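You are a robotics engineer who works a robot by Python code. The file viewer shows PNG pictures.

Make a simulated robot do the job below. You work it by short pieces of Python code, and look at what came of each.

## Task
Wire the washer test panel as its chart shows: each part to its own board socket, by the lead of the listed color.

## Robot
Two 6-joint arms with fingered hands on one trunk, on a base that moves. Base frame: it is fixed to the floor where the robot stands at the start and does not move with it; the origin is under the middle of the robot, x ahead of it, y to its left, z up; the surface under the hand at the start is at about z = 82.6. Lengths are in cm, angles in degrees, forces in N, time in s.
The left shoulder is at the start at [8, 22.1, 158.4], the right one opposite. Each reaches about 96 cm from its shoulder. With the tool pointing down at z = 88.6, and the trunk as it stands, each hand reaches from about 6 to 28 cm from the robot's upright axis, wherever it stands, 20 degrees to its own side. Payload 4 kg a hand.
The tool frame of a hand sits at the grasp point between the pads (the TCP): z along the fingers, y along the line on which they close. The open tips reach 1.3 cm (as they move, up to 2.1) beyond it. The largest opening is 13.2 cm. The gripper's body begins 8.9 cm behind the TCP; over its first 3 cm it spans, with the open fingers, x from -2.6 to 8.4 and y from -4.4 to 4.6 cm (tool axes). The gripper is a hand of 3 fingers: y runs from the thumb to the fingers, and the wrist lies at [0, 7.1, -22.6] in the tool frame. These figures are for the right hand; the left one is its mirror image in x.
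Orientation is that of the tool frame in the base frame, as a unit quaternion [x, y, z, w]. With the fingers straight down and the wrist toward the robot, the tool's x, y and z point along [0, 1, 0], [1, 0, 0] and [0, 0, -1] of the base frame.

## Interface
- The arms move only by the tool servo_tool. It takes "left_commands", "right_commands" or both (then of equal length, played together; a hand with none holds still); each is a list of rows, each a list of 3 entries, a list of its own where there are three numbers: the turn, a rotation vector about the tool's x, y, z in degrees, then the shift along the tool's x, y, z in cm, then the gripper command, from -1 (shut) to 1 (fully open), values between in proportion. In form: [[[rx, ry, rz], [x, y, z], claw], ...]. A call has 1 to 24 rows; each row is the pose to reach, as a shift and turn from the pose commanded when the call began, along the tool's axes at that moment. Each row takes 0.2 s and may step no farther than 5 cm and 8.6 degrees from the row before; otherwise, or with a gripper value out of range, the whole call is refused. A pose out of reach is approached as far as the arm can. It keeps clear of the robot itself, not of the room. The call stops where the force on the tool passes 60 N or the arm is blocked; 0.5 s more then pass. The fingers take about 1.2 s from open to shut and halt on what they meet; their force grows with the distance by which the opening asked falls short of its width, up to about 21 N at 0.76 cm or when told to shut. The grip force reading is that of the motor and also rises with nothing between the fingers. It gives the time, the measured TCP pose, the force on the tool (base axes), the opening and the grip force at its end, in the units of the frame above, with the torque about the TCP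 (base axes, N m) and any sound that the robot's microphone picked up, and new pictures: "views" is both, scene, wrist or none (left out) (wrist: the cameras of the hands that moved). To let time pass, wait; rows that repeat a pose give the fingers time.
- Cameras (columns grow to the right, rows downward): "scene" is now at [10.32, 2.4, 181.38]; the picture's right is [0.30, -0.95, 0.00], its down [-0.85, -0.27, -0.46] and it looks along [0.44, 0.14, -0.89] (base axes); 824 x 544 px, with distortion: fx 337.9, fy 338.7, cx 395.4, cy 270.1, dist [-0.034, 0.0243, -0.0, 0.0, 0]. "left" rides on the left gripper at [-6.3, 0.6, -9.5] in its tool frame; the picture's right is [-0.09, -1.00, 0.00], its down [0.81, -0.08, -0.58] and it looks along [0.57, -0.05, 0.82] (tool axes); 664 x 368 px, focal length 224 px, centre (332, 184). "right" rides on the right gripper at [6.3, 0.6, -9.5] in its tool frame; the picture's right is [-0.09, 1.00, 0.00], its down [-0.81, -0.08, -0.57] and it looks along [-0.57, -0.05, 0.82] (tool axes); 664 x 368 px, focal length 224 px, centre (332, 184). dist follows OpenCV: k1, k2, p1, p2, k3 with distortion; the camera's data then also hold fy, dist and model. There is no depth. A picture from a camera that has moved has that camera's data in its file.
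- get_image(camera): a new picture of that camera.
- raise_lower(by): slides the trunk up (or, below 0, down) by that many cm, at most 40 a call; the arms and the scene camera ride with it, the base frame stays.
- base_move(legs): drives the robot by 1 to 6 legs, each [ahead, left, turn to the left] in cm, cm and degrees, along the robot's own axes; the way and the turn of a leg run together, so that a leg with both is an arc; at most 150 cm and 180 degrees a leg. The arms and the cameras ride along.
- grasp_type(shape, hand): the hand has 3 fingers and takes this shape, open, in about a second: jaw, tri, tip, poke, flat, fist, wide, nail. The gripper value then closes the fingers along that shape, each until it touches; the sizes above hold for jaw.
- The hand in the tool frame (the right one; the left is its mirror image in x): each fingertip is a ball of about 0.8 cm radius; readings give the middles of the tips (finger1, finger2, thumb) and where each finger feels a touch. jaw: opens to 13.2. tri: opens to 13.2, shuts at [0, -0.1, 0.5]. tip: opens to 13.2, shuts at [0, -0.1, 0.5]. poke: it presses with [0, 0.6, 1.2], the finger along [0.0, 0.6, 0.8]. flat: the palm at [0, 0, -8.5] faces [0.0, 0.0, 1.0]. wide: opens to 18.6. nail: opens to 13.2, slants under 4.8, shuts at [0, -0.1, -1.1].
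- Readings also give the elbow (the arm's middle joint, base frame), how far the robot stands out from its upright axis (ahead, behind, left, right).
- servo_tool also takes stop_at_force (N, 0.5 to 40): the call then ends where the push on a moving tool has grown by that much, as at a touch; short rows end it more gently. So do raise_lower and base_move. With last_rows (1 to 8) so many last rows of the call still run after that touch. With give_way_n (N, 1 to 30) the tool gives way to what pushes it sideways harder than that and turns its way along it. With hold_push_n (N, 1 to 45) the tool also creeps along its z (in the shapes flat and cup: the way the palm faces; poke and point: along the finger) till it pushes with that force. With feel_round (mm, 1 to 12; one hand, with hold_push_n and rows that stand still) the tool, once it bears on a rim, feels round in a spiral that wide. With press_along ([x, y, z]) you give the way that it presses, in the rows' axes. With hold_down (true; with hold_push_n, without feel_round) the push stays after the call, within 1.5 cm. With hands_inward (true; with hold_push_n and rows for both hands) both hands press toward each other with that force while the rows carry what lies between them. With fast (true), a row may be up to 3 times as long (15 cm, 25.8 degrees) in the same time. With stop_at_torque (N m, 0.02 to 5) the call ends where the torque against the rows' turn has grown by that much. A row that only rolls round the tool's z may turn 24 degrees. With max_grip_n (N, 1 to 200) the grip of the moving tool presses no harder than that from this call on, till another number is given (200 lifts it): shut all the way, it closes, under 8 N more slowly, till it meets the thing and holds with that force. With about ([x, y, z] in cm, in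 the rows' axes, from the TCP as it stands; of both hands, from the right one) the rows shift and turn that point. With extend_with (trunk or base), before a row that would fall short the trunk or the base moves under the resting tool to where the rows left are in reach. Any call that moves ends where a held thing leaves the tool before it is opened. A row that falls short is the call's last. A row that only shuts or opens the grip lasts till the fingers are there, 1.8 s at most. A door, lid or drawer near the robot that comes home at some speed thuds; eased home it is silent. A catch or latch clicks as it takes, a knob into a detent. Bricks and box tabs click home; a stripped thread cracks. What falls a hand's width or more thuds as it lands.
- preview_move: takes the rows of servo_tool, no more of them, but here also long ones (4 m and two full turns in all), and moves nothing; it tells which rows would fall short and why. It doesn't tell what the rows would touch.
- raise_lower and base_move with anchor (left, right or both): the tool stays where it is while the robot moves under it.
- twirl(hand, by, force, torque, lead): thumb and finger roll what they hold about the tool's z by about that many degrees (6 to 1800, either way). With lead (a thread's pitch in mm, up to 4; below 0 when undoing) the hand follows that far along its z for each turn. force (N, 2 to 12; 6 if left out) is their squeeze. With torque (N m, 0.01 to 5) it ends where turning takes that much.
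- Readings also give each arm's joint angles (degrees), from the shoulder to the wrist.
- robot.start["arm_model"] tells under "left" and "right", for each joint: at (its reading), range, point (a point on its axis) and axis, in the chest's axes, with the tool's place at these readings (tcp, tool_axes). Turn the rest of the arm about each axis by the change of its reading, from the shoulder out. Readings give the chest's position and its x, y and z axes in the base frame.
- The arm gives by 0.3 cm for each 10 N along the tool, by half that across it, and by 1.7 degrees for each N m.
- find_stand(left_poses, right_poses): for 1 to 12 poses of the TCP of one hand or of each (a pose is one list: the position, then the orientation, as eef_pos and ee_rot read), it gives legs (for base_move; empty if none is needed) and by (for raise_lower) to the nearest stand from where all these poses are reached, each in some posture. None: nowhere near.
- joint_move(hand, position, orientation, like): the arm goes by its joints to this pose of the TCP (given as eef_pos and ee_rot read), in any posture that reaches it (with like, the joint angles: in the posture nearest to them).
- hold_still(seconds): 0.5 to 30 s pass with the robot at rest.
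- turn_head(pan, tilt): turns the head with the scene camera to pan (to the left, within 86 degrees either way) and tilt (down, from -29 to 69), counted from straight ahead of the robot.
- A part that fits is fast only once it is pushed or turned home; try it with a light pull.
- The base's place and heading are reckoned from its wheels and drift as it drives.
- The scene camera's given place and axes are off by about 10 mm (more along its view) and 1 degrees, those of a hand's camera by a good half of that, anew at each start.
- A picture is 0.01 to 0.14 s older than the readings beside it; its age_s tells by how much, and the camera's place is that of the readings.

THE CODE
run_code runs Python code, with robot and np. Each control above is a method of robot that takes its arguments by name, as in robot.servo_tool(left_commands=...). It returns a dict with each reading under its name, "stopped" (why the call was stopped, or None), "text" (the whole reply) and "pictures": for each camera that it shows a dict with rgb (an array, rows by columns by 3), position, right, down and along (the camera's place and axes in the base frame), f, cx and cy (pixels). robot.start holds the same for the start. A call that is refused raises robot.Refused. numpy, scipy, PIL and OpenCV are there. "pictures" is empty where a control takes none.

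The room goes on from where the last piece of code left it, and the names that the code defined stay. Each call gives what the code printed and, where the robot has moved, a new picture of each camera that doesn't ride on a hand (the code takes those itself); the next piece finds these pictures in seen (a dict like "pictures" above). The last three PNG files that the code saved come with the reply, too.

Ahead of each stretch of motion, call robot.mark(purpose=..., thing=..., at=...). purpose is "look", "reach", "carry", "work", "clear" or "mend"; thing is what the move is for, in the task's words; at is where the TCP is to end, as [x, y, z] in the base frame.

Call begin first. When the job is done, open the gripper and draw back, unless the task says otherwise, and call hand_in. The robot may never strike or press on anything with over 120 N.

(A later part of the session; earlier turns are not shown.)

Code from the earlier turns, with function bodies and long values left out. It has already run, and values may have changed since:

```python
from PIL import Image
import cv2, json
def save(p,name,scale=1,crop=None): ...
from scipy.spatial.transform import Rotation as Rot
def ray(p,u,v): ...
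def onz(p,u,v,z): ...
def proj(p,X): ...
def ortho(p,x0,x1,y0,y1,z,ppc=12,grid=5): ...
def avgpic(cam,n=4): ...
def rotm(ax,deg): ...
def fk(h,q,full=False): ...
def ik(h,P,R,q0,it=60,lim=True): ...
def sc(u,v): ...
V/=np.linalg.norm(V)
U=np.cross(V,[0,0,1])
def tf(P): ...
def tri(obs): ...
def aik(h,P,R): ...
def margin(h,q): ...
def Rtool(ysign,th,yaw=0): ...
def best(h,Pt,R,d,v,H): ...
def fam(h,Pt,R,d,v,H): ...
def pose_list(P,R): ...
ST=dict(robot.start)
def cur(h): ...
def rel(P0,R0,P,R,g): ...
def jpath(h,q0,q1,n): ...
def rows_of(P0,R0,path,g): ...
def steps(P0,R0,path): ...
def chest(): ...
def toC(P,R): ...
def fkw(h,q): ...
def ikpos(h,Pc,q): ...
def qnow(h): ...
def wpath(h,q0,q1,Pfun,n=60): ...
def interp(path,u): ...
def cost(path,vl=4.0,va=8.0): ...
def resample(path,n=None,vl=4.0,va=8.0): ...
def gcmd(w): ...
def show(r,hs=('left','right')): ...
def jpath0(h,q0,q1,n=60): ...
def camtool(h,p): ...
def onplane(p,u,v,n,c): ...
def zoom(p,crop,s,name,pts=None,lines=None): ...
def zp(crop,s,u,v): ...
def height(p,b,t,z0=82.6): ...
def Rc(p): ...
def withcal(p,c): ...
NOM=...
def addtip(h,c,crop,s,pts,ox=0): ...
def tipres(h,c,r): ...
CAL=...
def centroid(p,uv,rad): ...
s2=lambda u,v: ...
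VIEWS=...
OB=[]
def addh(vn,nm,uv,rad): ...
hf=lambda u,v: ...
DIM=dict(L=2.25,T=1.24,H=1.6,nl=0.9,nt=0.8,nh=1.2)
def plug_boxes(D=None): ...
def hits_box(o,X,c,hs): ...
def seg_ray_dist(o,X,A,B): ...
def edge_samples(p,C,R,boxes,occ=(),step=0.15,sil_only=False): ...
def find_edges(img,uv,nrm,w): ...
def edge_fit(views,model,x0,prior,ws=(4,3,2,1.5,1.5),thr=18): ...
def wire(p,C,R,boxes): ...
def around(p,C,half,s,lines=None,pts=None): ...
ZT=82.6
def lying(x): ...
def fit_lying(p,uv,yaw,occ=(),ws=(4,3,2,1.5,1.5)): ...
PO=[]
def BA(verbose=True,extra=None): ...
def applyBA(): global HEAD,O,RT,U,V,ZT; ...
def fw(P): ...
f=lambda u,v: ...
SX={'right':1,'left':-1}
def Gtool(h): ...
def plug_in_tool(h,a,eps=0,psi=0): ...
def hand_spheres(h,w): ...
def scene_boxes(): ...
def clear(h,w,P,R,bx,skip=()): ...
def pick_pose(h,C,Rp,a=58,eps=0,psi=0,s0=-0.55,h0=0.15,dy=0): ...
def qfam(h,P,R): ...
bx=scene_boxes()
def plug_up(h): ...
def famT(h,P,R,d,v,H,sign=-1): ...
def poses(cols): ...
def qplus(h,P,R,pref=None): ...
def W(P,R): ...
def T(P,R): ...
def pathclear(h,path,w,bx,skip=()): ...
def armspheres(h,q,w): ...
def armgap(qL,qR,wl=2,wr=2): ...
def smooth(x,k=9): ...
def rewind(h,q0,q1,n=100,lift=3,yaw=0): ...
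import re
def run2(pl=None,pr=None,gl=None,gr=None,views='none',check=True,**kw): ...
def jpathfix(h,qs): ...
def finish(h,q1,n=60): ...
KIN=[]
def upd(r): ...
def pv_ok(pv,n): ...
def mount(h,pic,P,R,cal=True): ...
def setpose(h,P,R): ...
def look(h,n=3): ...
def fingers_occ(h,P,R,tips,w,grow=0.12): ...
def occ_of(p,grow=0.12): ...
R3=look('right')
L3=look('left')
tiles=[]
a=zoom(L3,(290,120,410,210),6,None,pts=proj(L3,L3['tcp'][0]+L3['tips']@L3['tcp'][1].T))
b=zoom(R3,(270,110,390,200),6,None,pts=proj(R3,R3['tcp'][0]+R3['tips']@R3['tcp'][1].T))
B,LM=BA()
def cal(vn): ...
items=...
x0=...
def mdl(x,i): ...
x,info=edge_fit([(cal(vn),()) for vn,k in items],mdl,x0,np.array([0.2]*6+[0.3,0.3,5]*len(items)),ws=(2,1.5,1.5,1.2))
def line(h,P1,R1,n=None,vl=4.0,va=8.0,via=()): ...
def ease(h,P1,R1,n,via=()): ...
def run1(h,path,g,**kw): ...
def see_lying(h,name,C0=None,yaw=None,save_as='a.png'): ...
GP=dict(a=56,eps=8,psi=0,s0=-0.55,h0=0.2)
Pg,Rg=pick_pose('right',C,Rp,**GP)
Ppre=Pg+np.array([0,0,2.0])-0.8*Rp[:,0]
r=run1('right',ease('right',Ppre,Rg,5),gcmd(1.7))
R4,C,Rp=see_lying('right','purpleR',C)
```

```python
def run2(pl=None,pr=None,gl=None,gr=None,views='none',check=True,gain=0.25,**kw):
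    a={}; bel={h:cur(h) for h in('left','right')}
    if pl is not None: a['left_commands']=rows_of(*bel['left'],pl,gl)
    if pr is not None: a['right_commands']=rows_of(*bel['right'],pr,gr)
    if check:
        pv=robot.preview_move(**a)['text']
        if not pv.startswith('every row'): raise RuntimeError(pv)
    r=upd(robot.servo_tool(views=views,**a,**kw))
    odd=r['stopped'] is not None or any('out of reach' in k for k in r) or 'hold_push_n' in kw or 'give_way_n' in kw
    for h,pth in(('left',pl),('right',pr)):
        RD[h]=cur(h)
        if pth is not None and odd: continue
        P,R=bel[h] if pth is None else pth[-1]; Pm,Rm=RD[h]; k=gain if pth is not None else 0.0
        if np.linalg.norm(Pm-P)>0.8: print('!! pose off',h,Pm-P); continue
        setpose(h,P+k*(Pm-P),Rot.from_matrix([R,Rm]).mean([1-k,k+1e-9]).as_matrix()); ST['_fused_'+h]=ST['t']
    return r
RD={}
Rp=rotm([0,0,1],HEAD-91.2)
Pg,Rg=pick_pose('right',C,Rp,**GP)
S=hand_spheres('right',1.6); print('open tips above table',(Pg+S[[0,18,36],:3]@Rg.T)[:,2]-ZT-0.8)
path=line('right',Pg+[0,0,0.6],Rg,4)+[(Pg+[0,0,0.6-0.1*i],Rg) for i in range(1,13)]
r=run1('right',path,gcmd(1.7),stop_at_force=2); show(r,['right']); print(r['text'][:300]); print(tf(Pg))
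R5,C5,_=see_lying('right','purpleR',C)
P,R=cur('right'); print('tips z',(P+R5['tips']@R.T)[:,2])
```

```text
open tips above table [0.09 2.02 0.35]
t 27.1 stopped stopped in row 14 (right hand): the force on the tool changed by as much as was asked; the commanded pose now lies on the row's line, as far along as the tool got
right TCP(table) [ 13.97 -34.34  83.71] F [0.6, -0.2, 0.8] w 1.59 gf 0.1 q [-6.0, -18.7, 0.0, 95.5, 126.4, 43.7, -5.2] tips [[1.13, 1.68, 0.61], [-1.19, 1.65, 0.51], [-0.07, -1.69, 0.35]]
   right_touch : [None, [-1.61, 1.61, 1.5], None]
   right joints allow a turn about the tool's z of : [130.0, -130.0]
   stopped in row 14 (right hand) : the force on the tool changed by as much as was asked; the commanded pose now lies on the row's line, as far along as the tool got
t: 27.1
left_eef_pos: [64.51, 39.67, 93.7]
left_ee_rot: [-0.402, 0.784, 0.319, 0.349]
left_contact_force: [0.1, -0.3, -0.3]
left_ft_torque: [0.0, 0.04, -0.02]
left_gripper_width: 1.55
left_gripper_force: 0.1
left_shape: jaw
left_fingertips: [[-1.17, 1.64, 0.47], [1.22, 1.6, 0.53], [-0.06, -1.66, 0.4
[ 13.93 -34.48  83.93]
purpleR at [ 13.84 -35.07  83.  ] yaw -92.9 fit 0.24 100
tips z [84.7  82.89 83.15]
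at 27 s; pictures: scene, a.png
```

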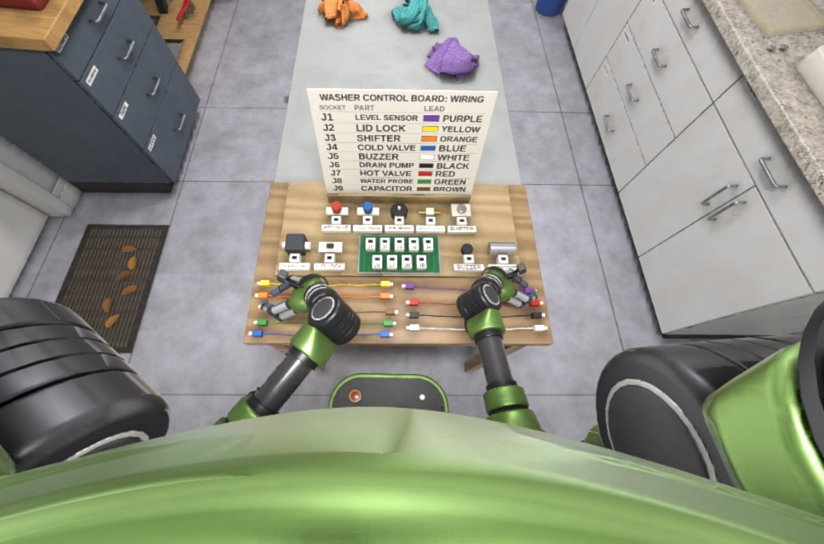

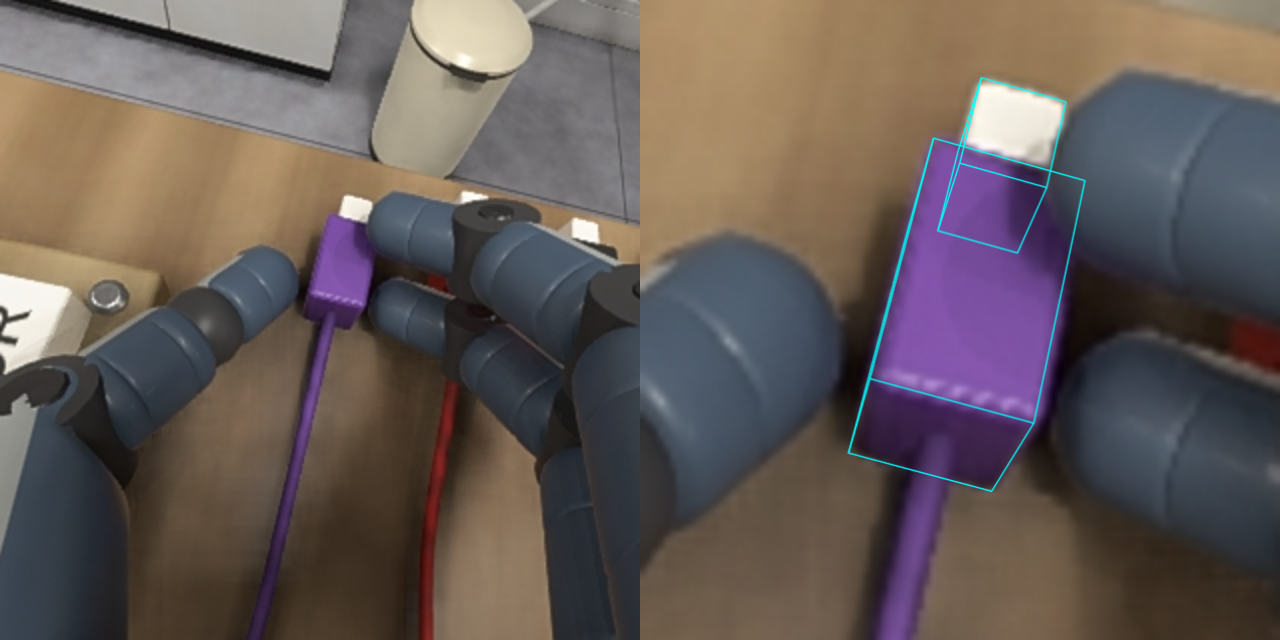

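```python
P,R=cur('right'); tips=np.array([[1.19,1.67,0.55],[-1.2,1.67,0.52],[-0.03,-1.78,0.4]])
print('tips in plug frame',(P+tips@R.T-C5)@Rp)
r=run1('right',[(P+[0,0,0.12],R)]*2,[gcmd(1.2),-1]); show(r,['right'])
def see_held(h,C0,R0,prior=(0.3,0.3,0.3,6,6,6),save_as='a.png',p=None,ws=(6,4,3,2,1.5,1.5)):
    """C0,R0: plug pose in the tool frame"""
    p=p or look(h); P,R=p['tcp']
    def mdl(x,i): return P+R@(C0+R0@x[:3]),R@R0@Rot.from_rotvec(x[3:],degrees=True).as_matrix(),plug_boxes()
    x,info=edge_fit([(p,occ_of(p))],mdl,np.zeros(6),np.array(prior,float),ws); C,Rw,_=mdl(x,0)
    Ct,Rt=R.T@(C-P),R.T@Rw
    print(h,'held: change',x,'sd',info['sd'],'fit',round(info['med'],2),info['n']); print('   tips in plug frame',((p['tips']-Ct)@Rt).round(2).tolist())
    if save_as: Image.fromarray(np.hstack([zoom(p,(172,24,492,344),2,None),around(p,C,40,8,wire(p,C,Rw,plug_boxes()))])).save(save_as)
    return p,Ct,Rt
P,R=cur('right'); p,CtR,RtR=see_held('right',R.T@(C5-P),R.T@Rp)
```

```text
tips in plug frame [[ 0.72 -1.06  1.79]
 [-0.52 -1.81 -0.12]
 [-0.82  1.82  0.13]]
t 28.3 stopped None
right TCP(table) [ 13.96 -34.39  83.92] F [-2.0, 0.1, 3.7] w 1.25 gf 21.6 q [-5.8, -18.8, 0.0, 95.7, 126.5, 43.7, -5.5] tips [[1.22, 0.75, 0.26], [-1.24, 1.45, 0.4], [-0.03, -0.84, 0.19]]
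   right_touch : [[0.77, 0.49, 1.07], [-0.86, 0.89, 0.37], [-0.19, -0.26, 0.19]]
   right joints allow a turn about the tool's z of : [130.0, -130.0]
right held: change [-0.09 -0.18  0.12 13.45  4.88  6.91] sd [0.12 0.03 0.29 3.85 1.21 2.54] fit 0.06 18
   tips in plug frame [[0.29, 0.35, 1.8], [-0.72, -1.36, 0.18], [-0.52, 1.23, 0.17]]
at 28 s; pictures: scene, a.png
```

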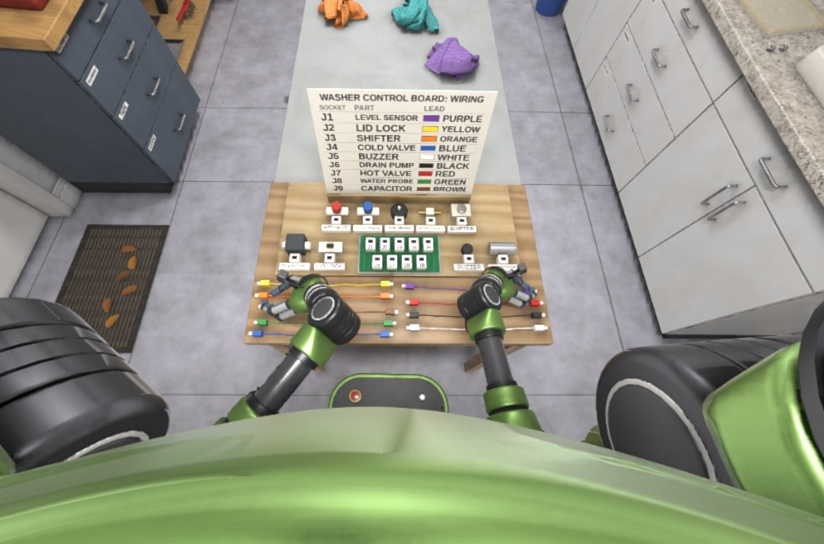

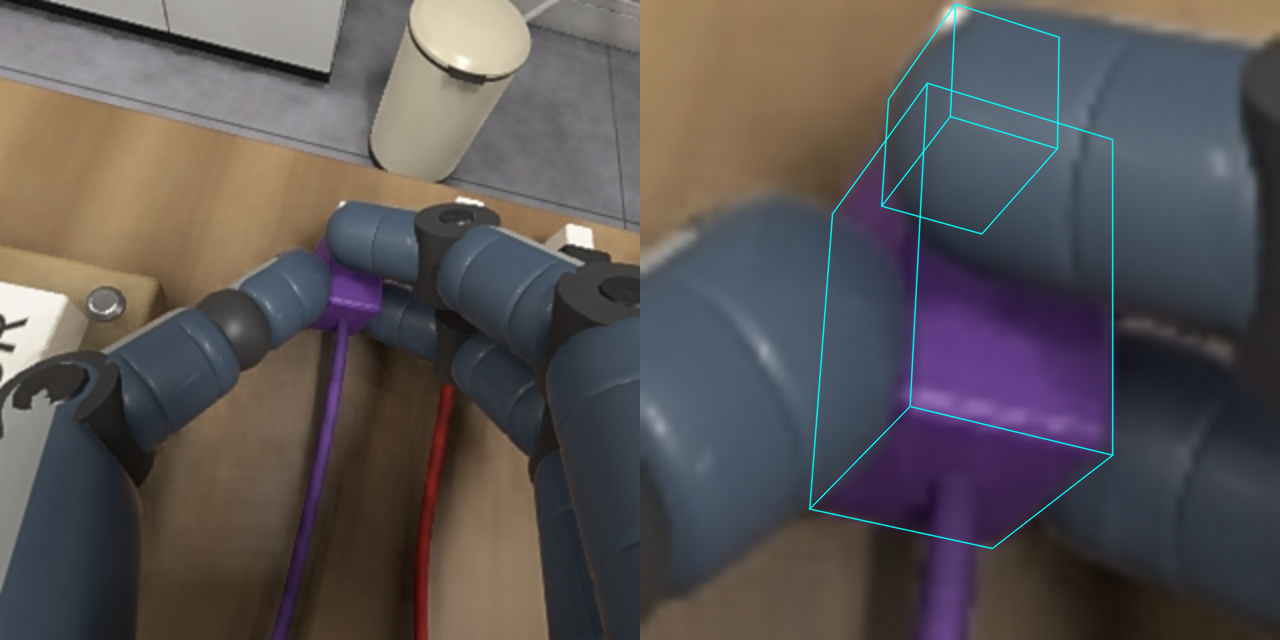

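```python
P,R=cur('right')
robot.mark(purpose='carry',thing='purple lead',at=list(P+[0,0,4]))
r=run1('right',ease('right',P+np.array([0,0,4.0])+0.5*V,R,4),-1); show(r,['right'])
p,CtR,RtR=see_held('right',CtR,RtR)
S3=avgpic('scene'); save(S3,'s.png',5,(380,250,580,350))
zoom(p,(300,85,400,185),10,'b.png')
```

```text
t 29.8 stopped None
right TCP(table) [ 13.97 -33.96  87.88] F [0.0, -0.5, 0.4] w 1.01 gf 17.3 q [-6.7, -20.5, 0.0, 103.8, 131.2, 48.3, -11.7] tips [[1.17, 0.6, 0.29], [-1.18, 1.46, 0.43], [-0.05, -0.93, 0.2]]
   right_touch : [[0.68, 0.22, 1.22], [-0.98, 0.96, 0.41], [-0.32, -0.25, 0.33]]
   right joints allow a turn about the tool's z of : [130.0, -110.0]
right held: change [ 0.06  0.01 -0.08 -1.1   2.23 -1.99] sd [0.11 0.1  0.22 3.7  0.95 1.99] fit 0.07 18
   tips in plug frame [[0.13, 0.42, 1.78], [-0.69, -1.38, 0.25], [-0.65, 1.27, 0.19]]
at 30 s; pictures: scene, a.png, s.png, b.png
```

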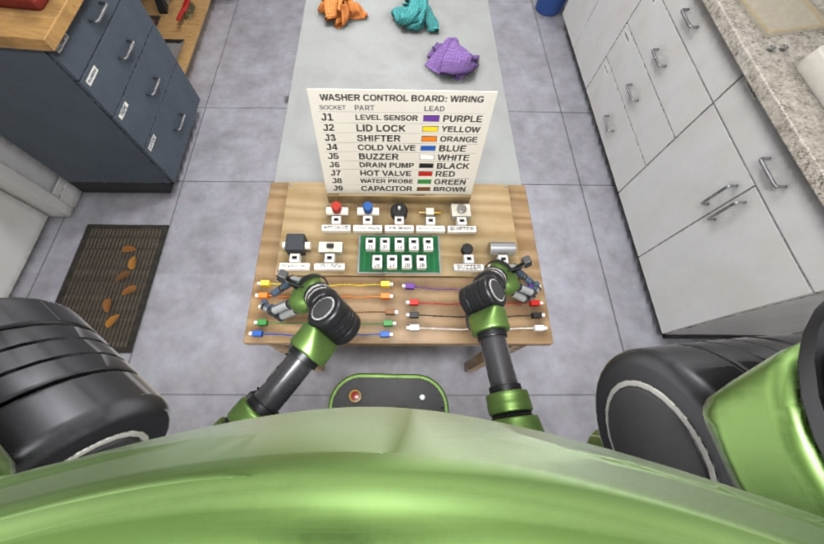

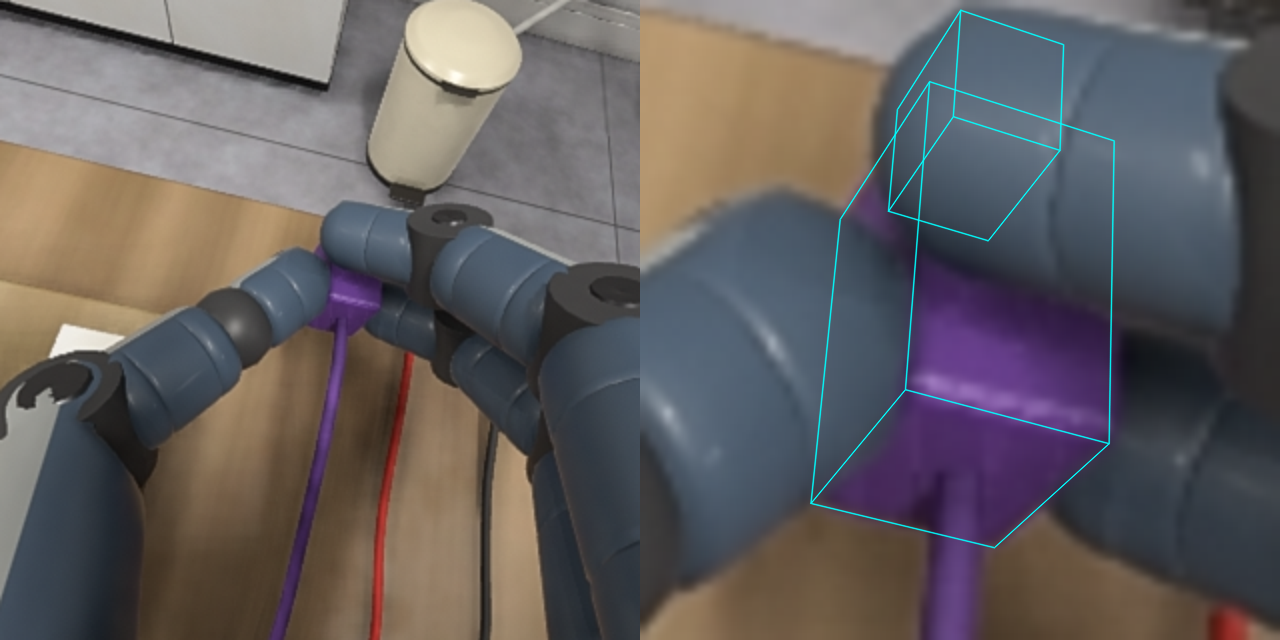

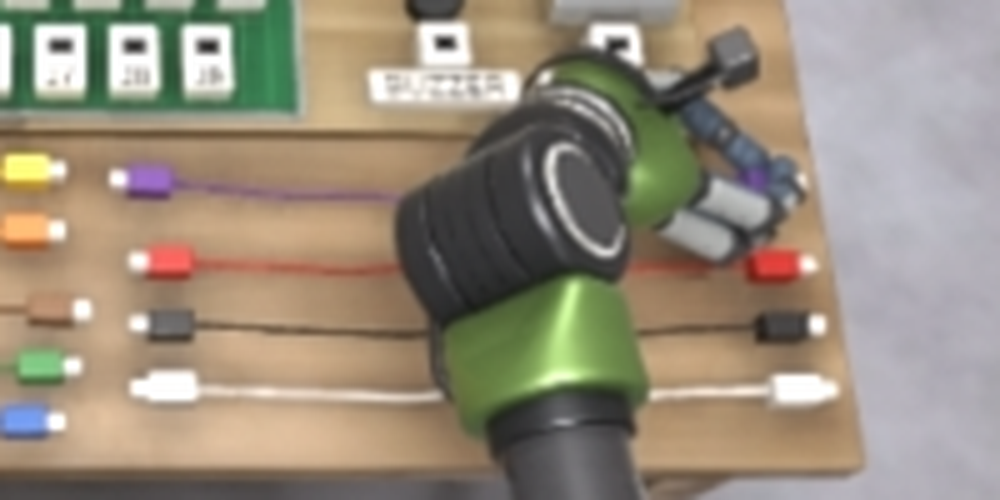

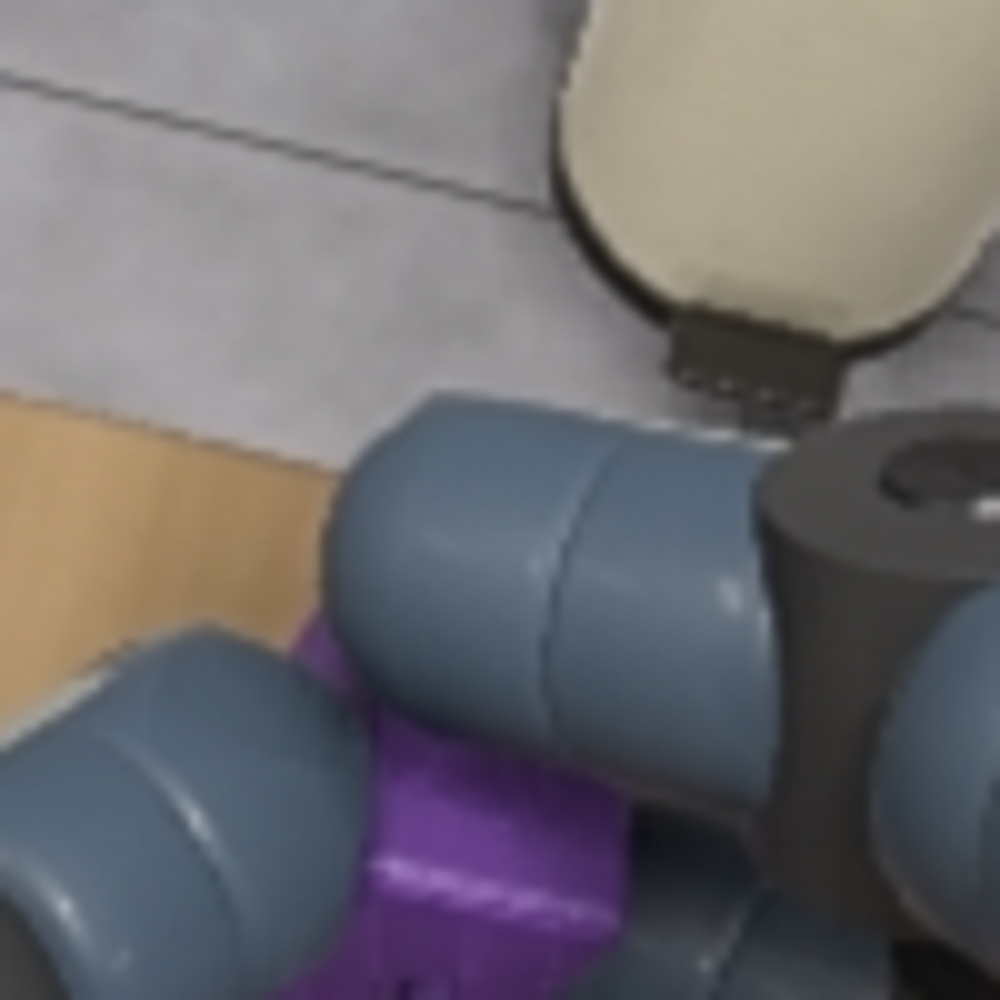

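```python
print(ST['chest position'],ST['chest axes'],ST['robot x, y, heading'])
for h,q,p,R in KIN:
    p2,R2_=fk(h,q); print(h,p-p2,Rot.from_matrix(R@R2_.T).as_rotvec(degrees=True))
```

```text
[25.14, 22.63, 146.19] [[0.9611, -0.2761, -0.0006], [0.2761, 0.9611, 0.0], [0.0006, -0.0002, 1.0]] [25.14, 22.8, -16.1]
left [ 0.51  0.2  -0.21] [0.01 0.17 0.03]
right [ 0.39  0.16 -0.25] [-0.27  0.11 -0.06]
left [ 0.18  0.21 -0.19] [-0.16  0.29 -0.05]
right [ 0.43  0.25 -0.33] [-0.08  0.28  0.12]
left [ 0.42  0.15 -0.23] [-0.14  0.2   0.03]
right [ 0.23  0.05 -0.22] [-0.17  0.2  -0.01]
left [ 0.43  0.15 -0.23] [-0.14  0.19  0.03]
right [ 0.25  0.12 -0.27] [-0.04  0.11  0.1 ]
left [ 0.42  0.15 -0.23] [-0.13  0.21  0.04]
right [ 0.31  0.03 -0.04] [-0.07  0.15  0.2 ]
left [ 0.41  0.15 -0.23] [-0.14  0.2   0.03]
right [ 0.37 -0.04 -0.21] [-0.25  0.21  0.01]
at 30 s; pictures: none, as the robot has not moved
```

```python
Cp0,Ca0=np.array(ST['chest position'],float),np.array(ST['chest axes'],float).T
u_,s_,vt_=np.linalg.svd(Ca0); Ca0=u_@vt_
dR=Rot.from_rotvec([-0.12,0.18,0.0],degrees=True).as_matrix()
t=np.mean([p-dR@fk(h,q)[0] for h,q,p,R in KIN],0); print(t)
CH_R=Ca0@dR; CH_P=Cp0+Ca0@t; CH_Z0=Cp0[2]
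def chest(): return CH_P+np.array([0,0,ST['chest position'][2]-CH_Z0]),CH_R
for h in('left','right'): print(fkw(h,np.array(ST[h+'_joint angles']))[0]-cur(h)[0])
def bez(pts):
    pts=[np.array(p,float) for p in pts]
    def f(s):
        q=pts
        while len(q)>1: q=[a+(b-a)*s for a,b in zip(q,q[1:])]
        return q[0]
    return f
def cross_path(h,q0,q1,Pfun,n=80,band=14,k5=None):
    """wrist goes from q0 to q1; if it passes straight, the forearm roll rests there. TCP on Pfun(s)"""
    s=np.linspace(0,1,n+1); qs=q0+(q1-q0)*s[:,None]
    if q0[5]*q1[5]<0:
        sc_=q0[5]/(q0[5]-q1[5]); b=band/abs(q0[5]-q1[5]); a0,a1=max(sc_-b,1e-3),min(sc_+b,1-1e-3)
        k=sc_ if k5 is None else k5
        qs[:,4]=q0[4]+(q1[4]-q0[4])*smooth(np.interp(s,[0,a0,a1,1],[0,k,k,1]),3)
    Cp,Ca=chest(); q=q0.copy(); out=[]
    for i in range(n+1):
        q[4:]=qs[i,4:]; q=ikpos(h,Ca.T@(Pfun(s[i])-Cp),q); qs[i]=q; out.append(fkw(h,q))
    return out,qs
def clean_rows(h,path,g=-1,n=None,va=8.0):
    """resample so that the preview is clean"""
    c=cost(path,4.0,va); n0=n or int(np.ceil(c[-1])); last=''
    for n_ in range(n0,min(n0+4,25)):
        for ph in(0,0.3,-0.3,0.5,-0.5):
            t=np.linspace(0,1,n_+1)[1:]; t=t+ph*np.sin(np.pi*t)/n_
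            rows=[interp(path,np.interp(x*c[-1],c,np.arange(len(path)))) for x in t]
            a,b=steps(*cur(h),rows)
            if b.max()>8.5 or a.max()>4.9: continue
            last=robot.preview_move(**{h+'_commands':rows_of(*cur(h),rows,g)})['text']
            if last.startswith('every row'): return rows
    raise RuntimeError(last or 'too long %.1f'%c[-1])
HELD={'right':(CtR,RtR)}
def hold_pose(h,Cw,Rw):
    Ct,Rt=HELD[h]; R=Rw@Rt.T; return np.array(Cw)-R@Ct,R
print('plug in tool',CtR,RtR[:,0],RtR[:,1])
Pw,Rw=hold_pose('right',fw([14.5,-28.5,88.0]),RT@plug_up('right')); q1=qplus('right',Pw,Rw,'A'); q0=qnow('right'); print(q0,q1,tf(Pw))
P0=cur('right')[0]
path,qs=cross_path('right',q0,q1,bez([P0,(P0+Pw)/2+[0,0,1.0],Pw]))
for i in range(0,81,10): print(qs[i].round(0),tf(path[i][0]),'nose dir',RT.T@path[i][1]@RtR[:,0],clear('right',0.8,*T(*path[i]),bx)[0])
rows=clean_rows('right',path); print(len(rows))
```

```text
[ 0.53  0.24 -0.11]
[-0.05 -0.01 -0.04]
[-0.01 -0.06 -0.08]
plug in tool [-0.47  0.19  1.  ] [0.44 0.11 0.89] [ 0.44 -0.89 -0.11]
[ -6.89 -20.54   0.   103.9  131.05  48.46 -11.62] [ 37.46  -1.73   0.    97.36  52.22 -93.53 128.4 ] [ 14.98 -29.23  88.71]
[ -7. -21.   0. 104. 131.  48. -12.] [ 13.97 -33.96  87.88] nose dir [ 0.08 -0.99 -0.12] ('purpleR', (2.38, 0))
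[ -5. -27.   0. 105. 117.  31.   6.] [ 14.09 -33.37  88.2 ] nose dir [ 0.22 -0.97 -0.12] ('purpleR', (2.33, 0))
[  2. -32.   0. 107. 104.  13.  23.] [ 14.22 -32.78  88.46] nose dir [ 0.34 -0.92 -0.19] ('purpleR', (2.55, 0))
[ 15. -34.   0. 110. 104.  -5.  41.] [ 14.35 -32.19  88.66] nose dir [ 0.38 -0.82 -0.43] ('purpleR', (3.2, 0))
[ 28. -34.   0. 110.  99. -23.  58.] [ 14.47 -31.6   88.79] nose dir [ 0.45 -0.68 -0.58] ('purpleR', (3.53, 18))
[ 39. -31.   0. 110.  87. -40.  76.] [ 14.6  -31.    88.86] nose dir [ 0.51 -0.53 -0.68] ('purpleR', (3.6, 18))
[ 45. -26.   0. 110.  75. -58.  93.] [ 14.73 -30.41  88.87] nose dir [ 0.5  -0.34 -0.8 ] ('purpleR', (3.78, 18))
[ 45. -16.   0. 107.  64. -76. 111.] [ 14.85 -29.82  88.82] nose dir [ 0.36 -0.14 -0.92] ('purpleR', (4.05, 18))
[ 37.  -2.   0.  97.  52. -94. 128.] [ 14.98 -29.23  88.71] nose dir [-0.  0. -1.] ('lcap', (4.22, 36))
Traceback (most recent call last):
  File "code42", line 47, in <module>
    rows=clean_rows('right',path); print(len(rows))
  File "code42", line 38, in clean_rows
    raise RuntimeError(last or 'too long %.1f'%c[-1])
RuntimeError: right hand would fall short: row 8, 9, 10, 11, 12, 13, 14, 15, 16, 17, 18, 19, 20 (row 8: the arm would meet the robot's body; short by 0.1 cm and 6.0 degrees; another posture of the arm reaches the last pose; with extend_with the robot looks for a place from which the rows are in reach)
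right fingertips at the last pose, as now bent (base frame): [[55.6, -20.1, 87.8], [54.3, -18.1, 88.6], [56.8, -18.8, 88.6]]
at 30 s; pictures: scene
```

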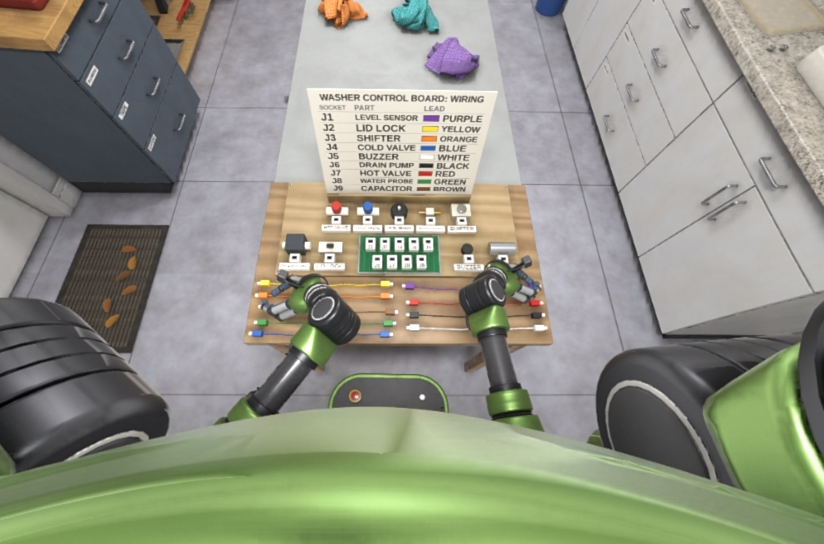

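```python
from scipy.interpolate import PchipInterpolator as Pch
def elbow_in(h,q): return 37.6*np.sin(np.radians(max(-q[1]-6,0)))*np.sin(np.radians(q[0]))
def cross_path(h,q0,q1,Pfun,n=60,band=10,q5c=None,ytool=None,tight=48):
    """wrist from q0 to q1 through the straight posture; the last joint keeps the pinch axis as it is"""
    s=np.linspace(0,1,n+1); qs=q0+(q1-q0)*s[:,None]
    if q0[5]*q1[5]<0:
        q5c=(q0[4]+q1[4])/2 if q5c is None else q5c; sg=np.sign(q0[5]); a0,a1=abs(q0[5]),abs(q1[5])
        K=[(0,q0[4])]
        if a0>tight+10: K.append((a0-tight,q0[4]+0.15*(q5c-q0[4])))
        K+=[(max(a0-band,0.5*a0),q5c),(a0+min(band,0.5*a1),q5c)]
        if a1>tight+10: K.append((a0+tight,q1[4]+0.15*(q5c-q1[4])))
        K.append((a0+a1,q1[4])); K=np.array(K); qs[:,4]=Pch(K[:,0],K[:,1])(s*(a0+a1))
    Cp,Ca=chest(); y=plug_in_tool(h,58)[:,1] if ytool is None else ytool
    ya,yb=fkw(h,q0)[1]@y,fkw(h,q1)[1]@y
    def solve():
        q=q0.copy()
        for i in range(n+1):
            q[4:]=qs[i,4:]; q=ikpos(h,Ca.T@(Pfun(s[i])-Cp),q); qs[i]=q
    for it in range(3):
        solve(); d7=[]
        for i in range(n+1):
            p,R,pts,axs=fk(h,qs[i],True); ax=Ca@axs[5]; a=Ca@R@y; b=ya+(yb-ya)*s[i]
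            a=a-ax*(a@ax); b=b-ax*(b@ax); d7.append(np.degrees(np.arctan2(ax@np.cross(a,b),a@b)))
        qs[:,6]=smooth(qs[:,6]+0.6*np.array(d7),6); qs[0,6],qs[-1,6]=q0[6],q1[6]
    solve(); return [fkw(h,q) for q in qs],qs
Pw,Rw=hold_pose('right',fw([15,-28.5,88.5]),RT@plug_up('right')); q1=qplus('right',Pw,Rw,'A')
path,qs=cross_path('right',q0,q1,bez([P0,(P0+Pw)/2+[0,0,2.5]+6*U+1.0*V,Pw]))
for i in range(0,61,6): print(qs[i].round(0),tf(path[i][0]),'nose',RT.T@path[i][1]@RtR[:,0],'y',RT.T@path[i][1]@RtR[:,1],round(elbow_in('right',qs[i]),1),clear('right',0.8,*T(*path[i]),bx,('purpleR',))[0])
rows=clean_rows('right',path); print(len(rows))
```

```text
[ -7. -21.   0. 104. 131.  48. -12.] [ 13.97 -33.96  87.88] nose [ 0.08 -0.99 -0.12] y [0.98 0.06 0.21] -1.1 ('redR', (2.71, 0))
[ -9. -25.   0. 101. 109.  34.   5.] [ 15.2  -33.31  88.46] nose [ 0.26 -0.97  0.02] y [0.9  0.25 0.37] -1.8 ('lcap', (3.73, 37))
[ -4. -28.   0. 102.  95.  20.  19.] [ 16.19 -32.7   88.94] nose [ 0.38 -0.92  0.02] y [0.8  0.35 0.48] -0.9 ('lcap', (3.84, 36))
[  4. -30.   0. 105.  92.   6.  28.] [ 16.94 -32.12  89.33] nose [ 0.46 -0.89 -0.09] y [0.74 0.32 0.59] 1.0 ('lcap', (3.81, 0))
[ 12. -31.   0. 107.  92.  -8.  37.] [ 17.45 -31.59  89.61] nose [ 0.51 -0.83 -0.22] y [0.69 0.23 0.69] 3.4 ('lcap', (3.55, 0))
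[ 22. -30.   0. 110.  84. -23.  57.] [ 17.72 -31.1   89.79] nose [ 0.54 -0.74 -0.41] y [0.66 0.07 0.74] 5.8 ('lcap', (3.53, 0))
[ 29. -28.   0. 113.  66. -37.  85.] [ 17.76 -30.64  89.88] nose [ 0.51 -0.6  -0.62] y [ 0.74 -0.07  0.67] 6.7 ('lcap', (3.83, 0))
[ 33. -23.   0. 114.  57. -51. 104.] [ 17.55 -30.23  89.86] nose [ 0.43 -0.46 -0.78] y [ 0.83 -0.15  0.54] 6.0 ('lcap', (4.25, 18))
[ 36. -17.   0. 112.  55. -65. 115.] [ 17.1  -29.85  89.74] nose [ 0.33 -0.3  -0.9 ] y [ 0.9  -0.18  0.39] 4.3 ('lcap', (4.23, 18))
[ 38. -10.   0. 107.  53. -79. 124.] [ 16.41 -29.52  89.52] nose [ 0.19 -0.15 -0.97] y [ 0.97 -0.13  0.21] 1.5 ('lcap', (4.39, 36))
[ 37.  -1.   0.  98.  52. -94. 129.] [ 15.48 -29.23  89.21] nose [-0.  0. -1.] y [ 1. -0. -0.] 0.0 ('lcap', (4.36, 36))
Traceback (most recent call last):
  File "code43", line 30, in <module>
    rows=clean_rows('right',path); print(len(rows))
  File "code42", line 38, in clean_rows
    raise RuntimeError(last or 'too long %.1f'%c[-1])
RuntimeError: right hand would fall short: row 9, 10, 11, 12, 13, 14, 15, 16, 17, 18, 19, 20 (row 9: the arm would meet the robot's body; short by 0.3 cm and 7.0 degrees; another posture of the arm reaches the last pose; with extend_with the robot looks for a place from which the rows are in reach)
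right fingertips at the last pose, as now bent (base frame): [[56.1, -20.2, 88.3], [54.8, -18.2, 89.1], [57.3, -18.9, 89.1]]
at 30 s; pictures: scene
```

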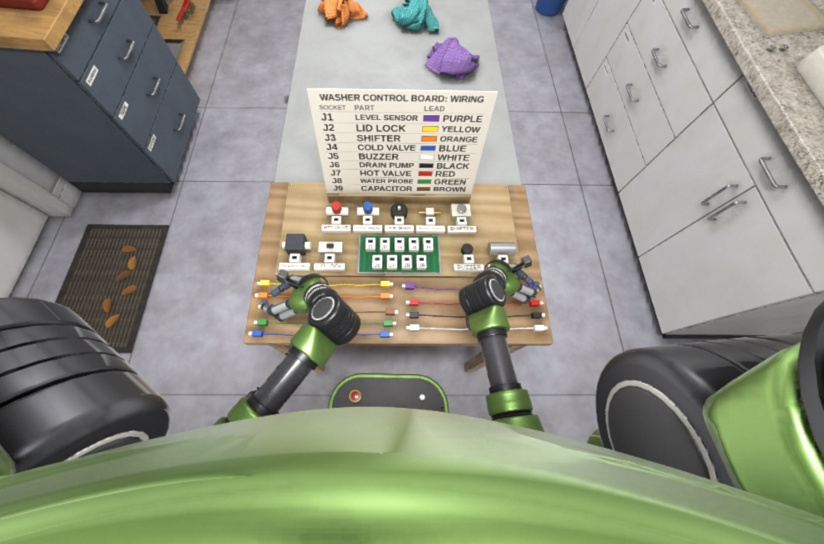

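```python
q0=qnow('right')
for q2 in(-10,-15,-20,-25,-30,-35,-40):
    qa=q0.copy(); qa[1]=q2; qa[3]=110; seq=[q0+(qa-q0)*s for s in(0.5,1)]
    q1s=np.arange(0,64,3)
    for a in q1s: q=qa.copy(); q[0]=a; seq.append(q)
    t=robot.preview_move(right_commands=rows_of(*cur('right'),[fkw('right',q) for q in seq],-1))['text']
    m=re.search(r'\(row (\d+): ([^;]*)',t); print(q2,'ok' if not m else (q1s[int(m.group(1))-3],m.group(2)))
```

```text
-10 ok
-15 ok
-20 ok
-25 (np.int64(18), "the arm would meet the robot's body")
-30 (np.int64(15), "the arm would meet the robot's body")
-35 (np.int64(12), "the arm would meet the robot's body")
-40 (np.int64(12), "the arm would meet the robot's body")
at 30 s; pictures: scene
```

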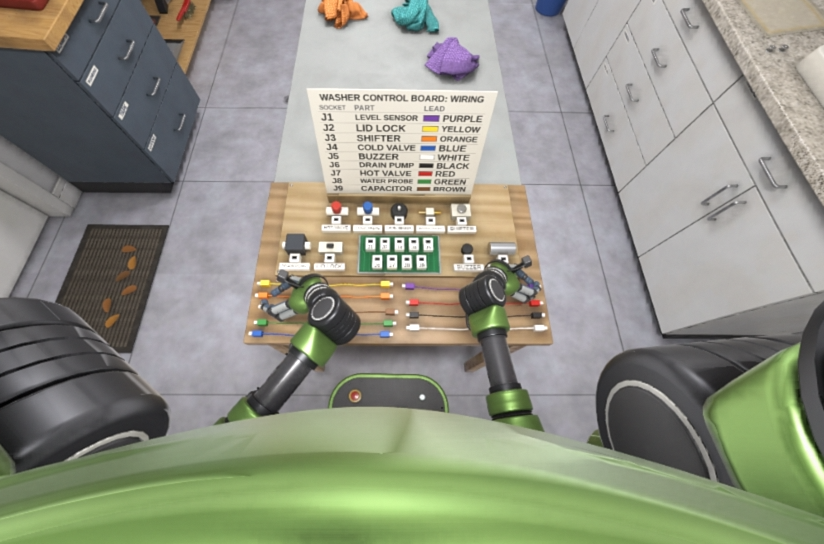

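```python
def body_ok(qs):
    lim=np.interp(qs[:,1],[-40,-35,-30,-25,-21.5,-20],[8,8.5,11,14,16,60]); return (lim-qs[:,0]).min()
res=[]
for q5c in(92,75,60):
  for bu in(6,9,12,15):
    for bv in(0,5,10):
        path,qs=cross_path('right',q0,q1,bez([P0,(P0+Pw)/2+[0,0,2.5]+bu*U+bv*V,Pw]),n=40,q5c=q5c,tight=40)
        tw=max(np.degrees(np.arccos((R@RtR[:,1])@U)) for P,R in path)
        res.append((q5c,bu,bv,round(body_ok(qs),1),round(cost(path)[-1],1),round(tw)))
for x in res: print(x)
```

```text
(92, 6, 0, np.float64(-17.6), np.float64(16.9), 48)
(92, 6, 5, np.float64(-16.1), np.float64(16.8), 49)
(92, 6, 10, np.float64(-14.1), np.float64(16.9), 50)
(92, 9, 0, np.float64(-15.2), np.float64(17.0), 49)
(92, 9, 5, np.float64(-13.3), np.float64(17.0), 50)
(92, 9, 10, np.float64(-11.2), np.float64(17.1), 50)
(92, 12, 0, np.float64(-11.6), np.float64(17.2), 50)
(92, 12, 5, np.float64(-9.8), np.float64(17.2), 51)
(92, 12, 10, np.float64(-8.7), np.float64(17.3), 51)
(92, 15, 0, np.float64(-8.5), np.float64(17.4), 50)
(92, 15, 5, np.float64(-6.8), np.float64(17.4), 51)
(92, 15, 10, np.float64(-4.9), np.float64(17.5), 51)
(75, 6, 0, np.float64(-16.9), np.float64(17.4), 46)
(75, 6, 5, np.float64(-15.4), np.float64(17.3), 47)
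(75, 6, 10, np.float64(-13.4), np.float64(17.3), 47)
(75, 9, 0, np.float64(-14.4), np.float64(17.5), 46)
(75, 9, 5, np.float64(-12.5), np.float64(17.5), 47)
(75, 9, 10, np.float64(-10.5), np.float64(17.5), 48)
(75, 12, 0, np.float64(-10.9), np.float64(17.7), 47)
(75, 12, 5, np.float64(-9.0), np.float64(17.7), 48)
(75, 12, 10, np.float64(-7.0), np.float64(17.7), 49)
(75, 15, 0, np.float64(-6.8), np.float64(17.9), 48)
(75, 15, 5, np.float64(-5.7), np.float64(17.9), 49)
(75, 15, 10, np.float64(-3.7), np.float64(17.9), 49)
(60, 6, 0, np.float64(-16.3), np.float64(17.9), 44)
(60, 6, 5, np.float64(-14.8), np.float64(17.8), 46)
(60, 6, 10, np.float64(-12.8), np.float64(17.8), 47)
(60, 9, 0, np.float64(-13.8), np.float64(18.1), 45)
(60, 9, 5, np.float64(-11.8), np.float64(18.0), 46)
(60, 9, 10, np.float64(-9.8), np.float64(18.0), 48)
(60, 12, 0, np.float64(-10.2), np.float64(18.3), 45)
(60, 12, 5, np.float64(-8.3), np.float64(18.2), 47)
(60, 12, 10, np.float64(-6.2), np.float64(18.1), 48)
(60, 15, 0, np.float64(-5.5), np.float64(18.4), 46)
(60, 15, 5, np.float64(-4.7), np.float64(18.4), 47)
(60, 15, 10, np.float64(-2.7), np.float64(18.3), 49)
at 30 s; pictures: none, as the robot has not moved
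```

```python
best=None
for bu in(12,14,16,18,20):
    f=bez([P0,P0+0.35*bu*U+2*V+[0,0,1.5],Pw+1.25*bu*U+5*V+[0,0,3.0],Pw])
    path,qs=cross_path('right',q0,q1,f,q5c=75,tight=40); m=body_ok(qs)
    print(bu,m,max(tf(P)[0] for P,R in path),min(c[1] for c in pathclear('right',path[::3],0.8,bx,('purpleR',))))
    if m>-1.0:
        try: rows=clean_rows('right',path); break
        except RuntimeError as e: print(str(e)[:150]); rows=None
print(len(rows))
robot.mark(purpose='carry',thing='purple lead',at=list(Pw))
r=run1('right',rows,-1); show(r,['right'])
p,CtR,RtR=see_held('right',CtR,RtR); R6=p
S3=avgpic('scene'); save(S3,'s.png',5,(380,200,620,350)); save(p,'r.png',2)
```

```text
12 -5.174997720697856 22.7126407091298 (2.18, 0)
14 -3.1964756579387235 23.99324952046803 (1.91, 0)
16 -0.25498498380982504 25.275116153610803 (1.84, 0)
19
t 34.4 stopped None
right TCP(table) [ 15.51 -29.29  89.2 ] F [0.6, 0.5, -0.2] w 0.65 gf 21.4 q [37.1, -0.7, 0.0, 97.0, 52.3, -94.0, 128.9] tips [[1.12, 0.4, 0.38], [-1.18, 1.46, 0.43], [0.03, -0.86, 0.21]]
   right_touch : [[0.76, 0.07, 1.11], [-0.92, 0.92, 0.53], [-0.28, -0.3, 0.22]]
   right joints allow a turn about the tool's z of : [40.0, -40.0]
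right held: change [-0.01 -0.44  0.08 -0.48  5.7   6.3 ] sd [0.15 0.15 0.29 5.67 1.39 3.78] fit 0.11 16
   tips in plug frame [[0.13, 0.98, 1.56], [-0.79, -0.86, 0.09], [-0.42, 1.74, 0.17]]
at 34 s; pictures: scene, a.png, s.png, r.png
```

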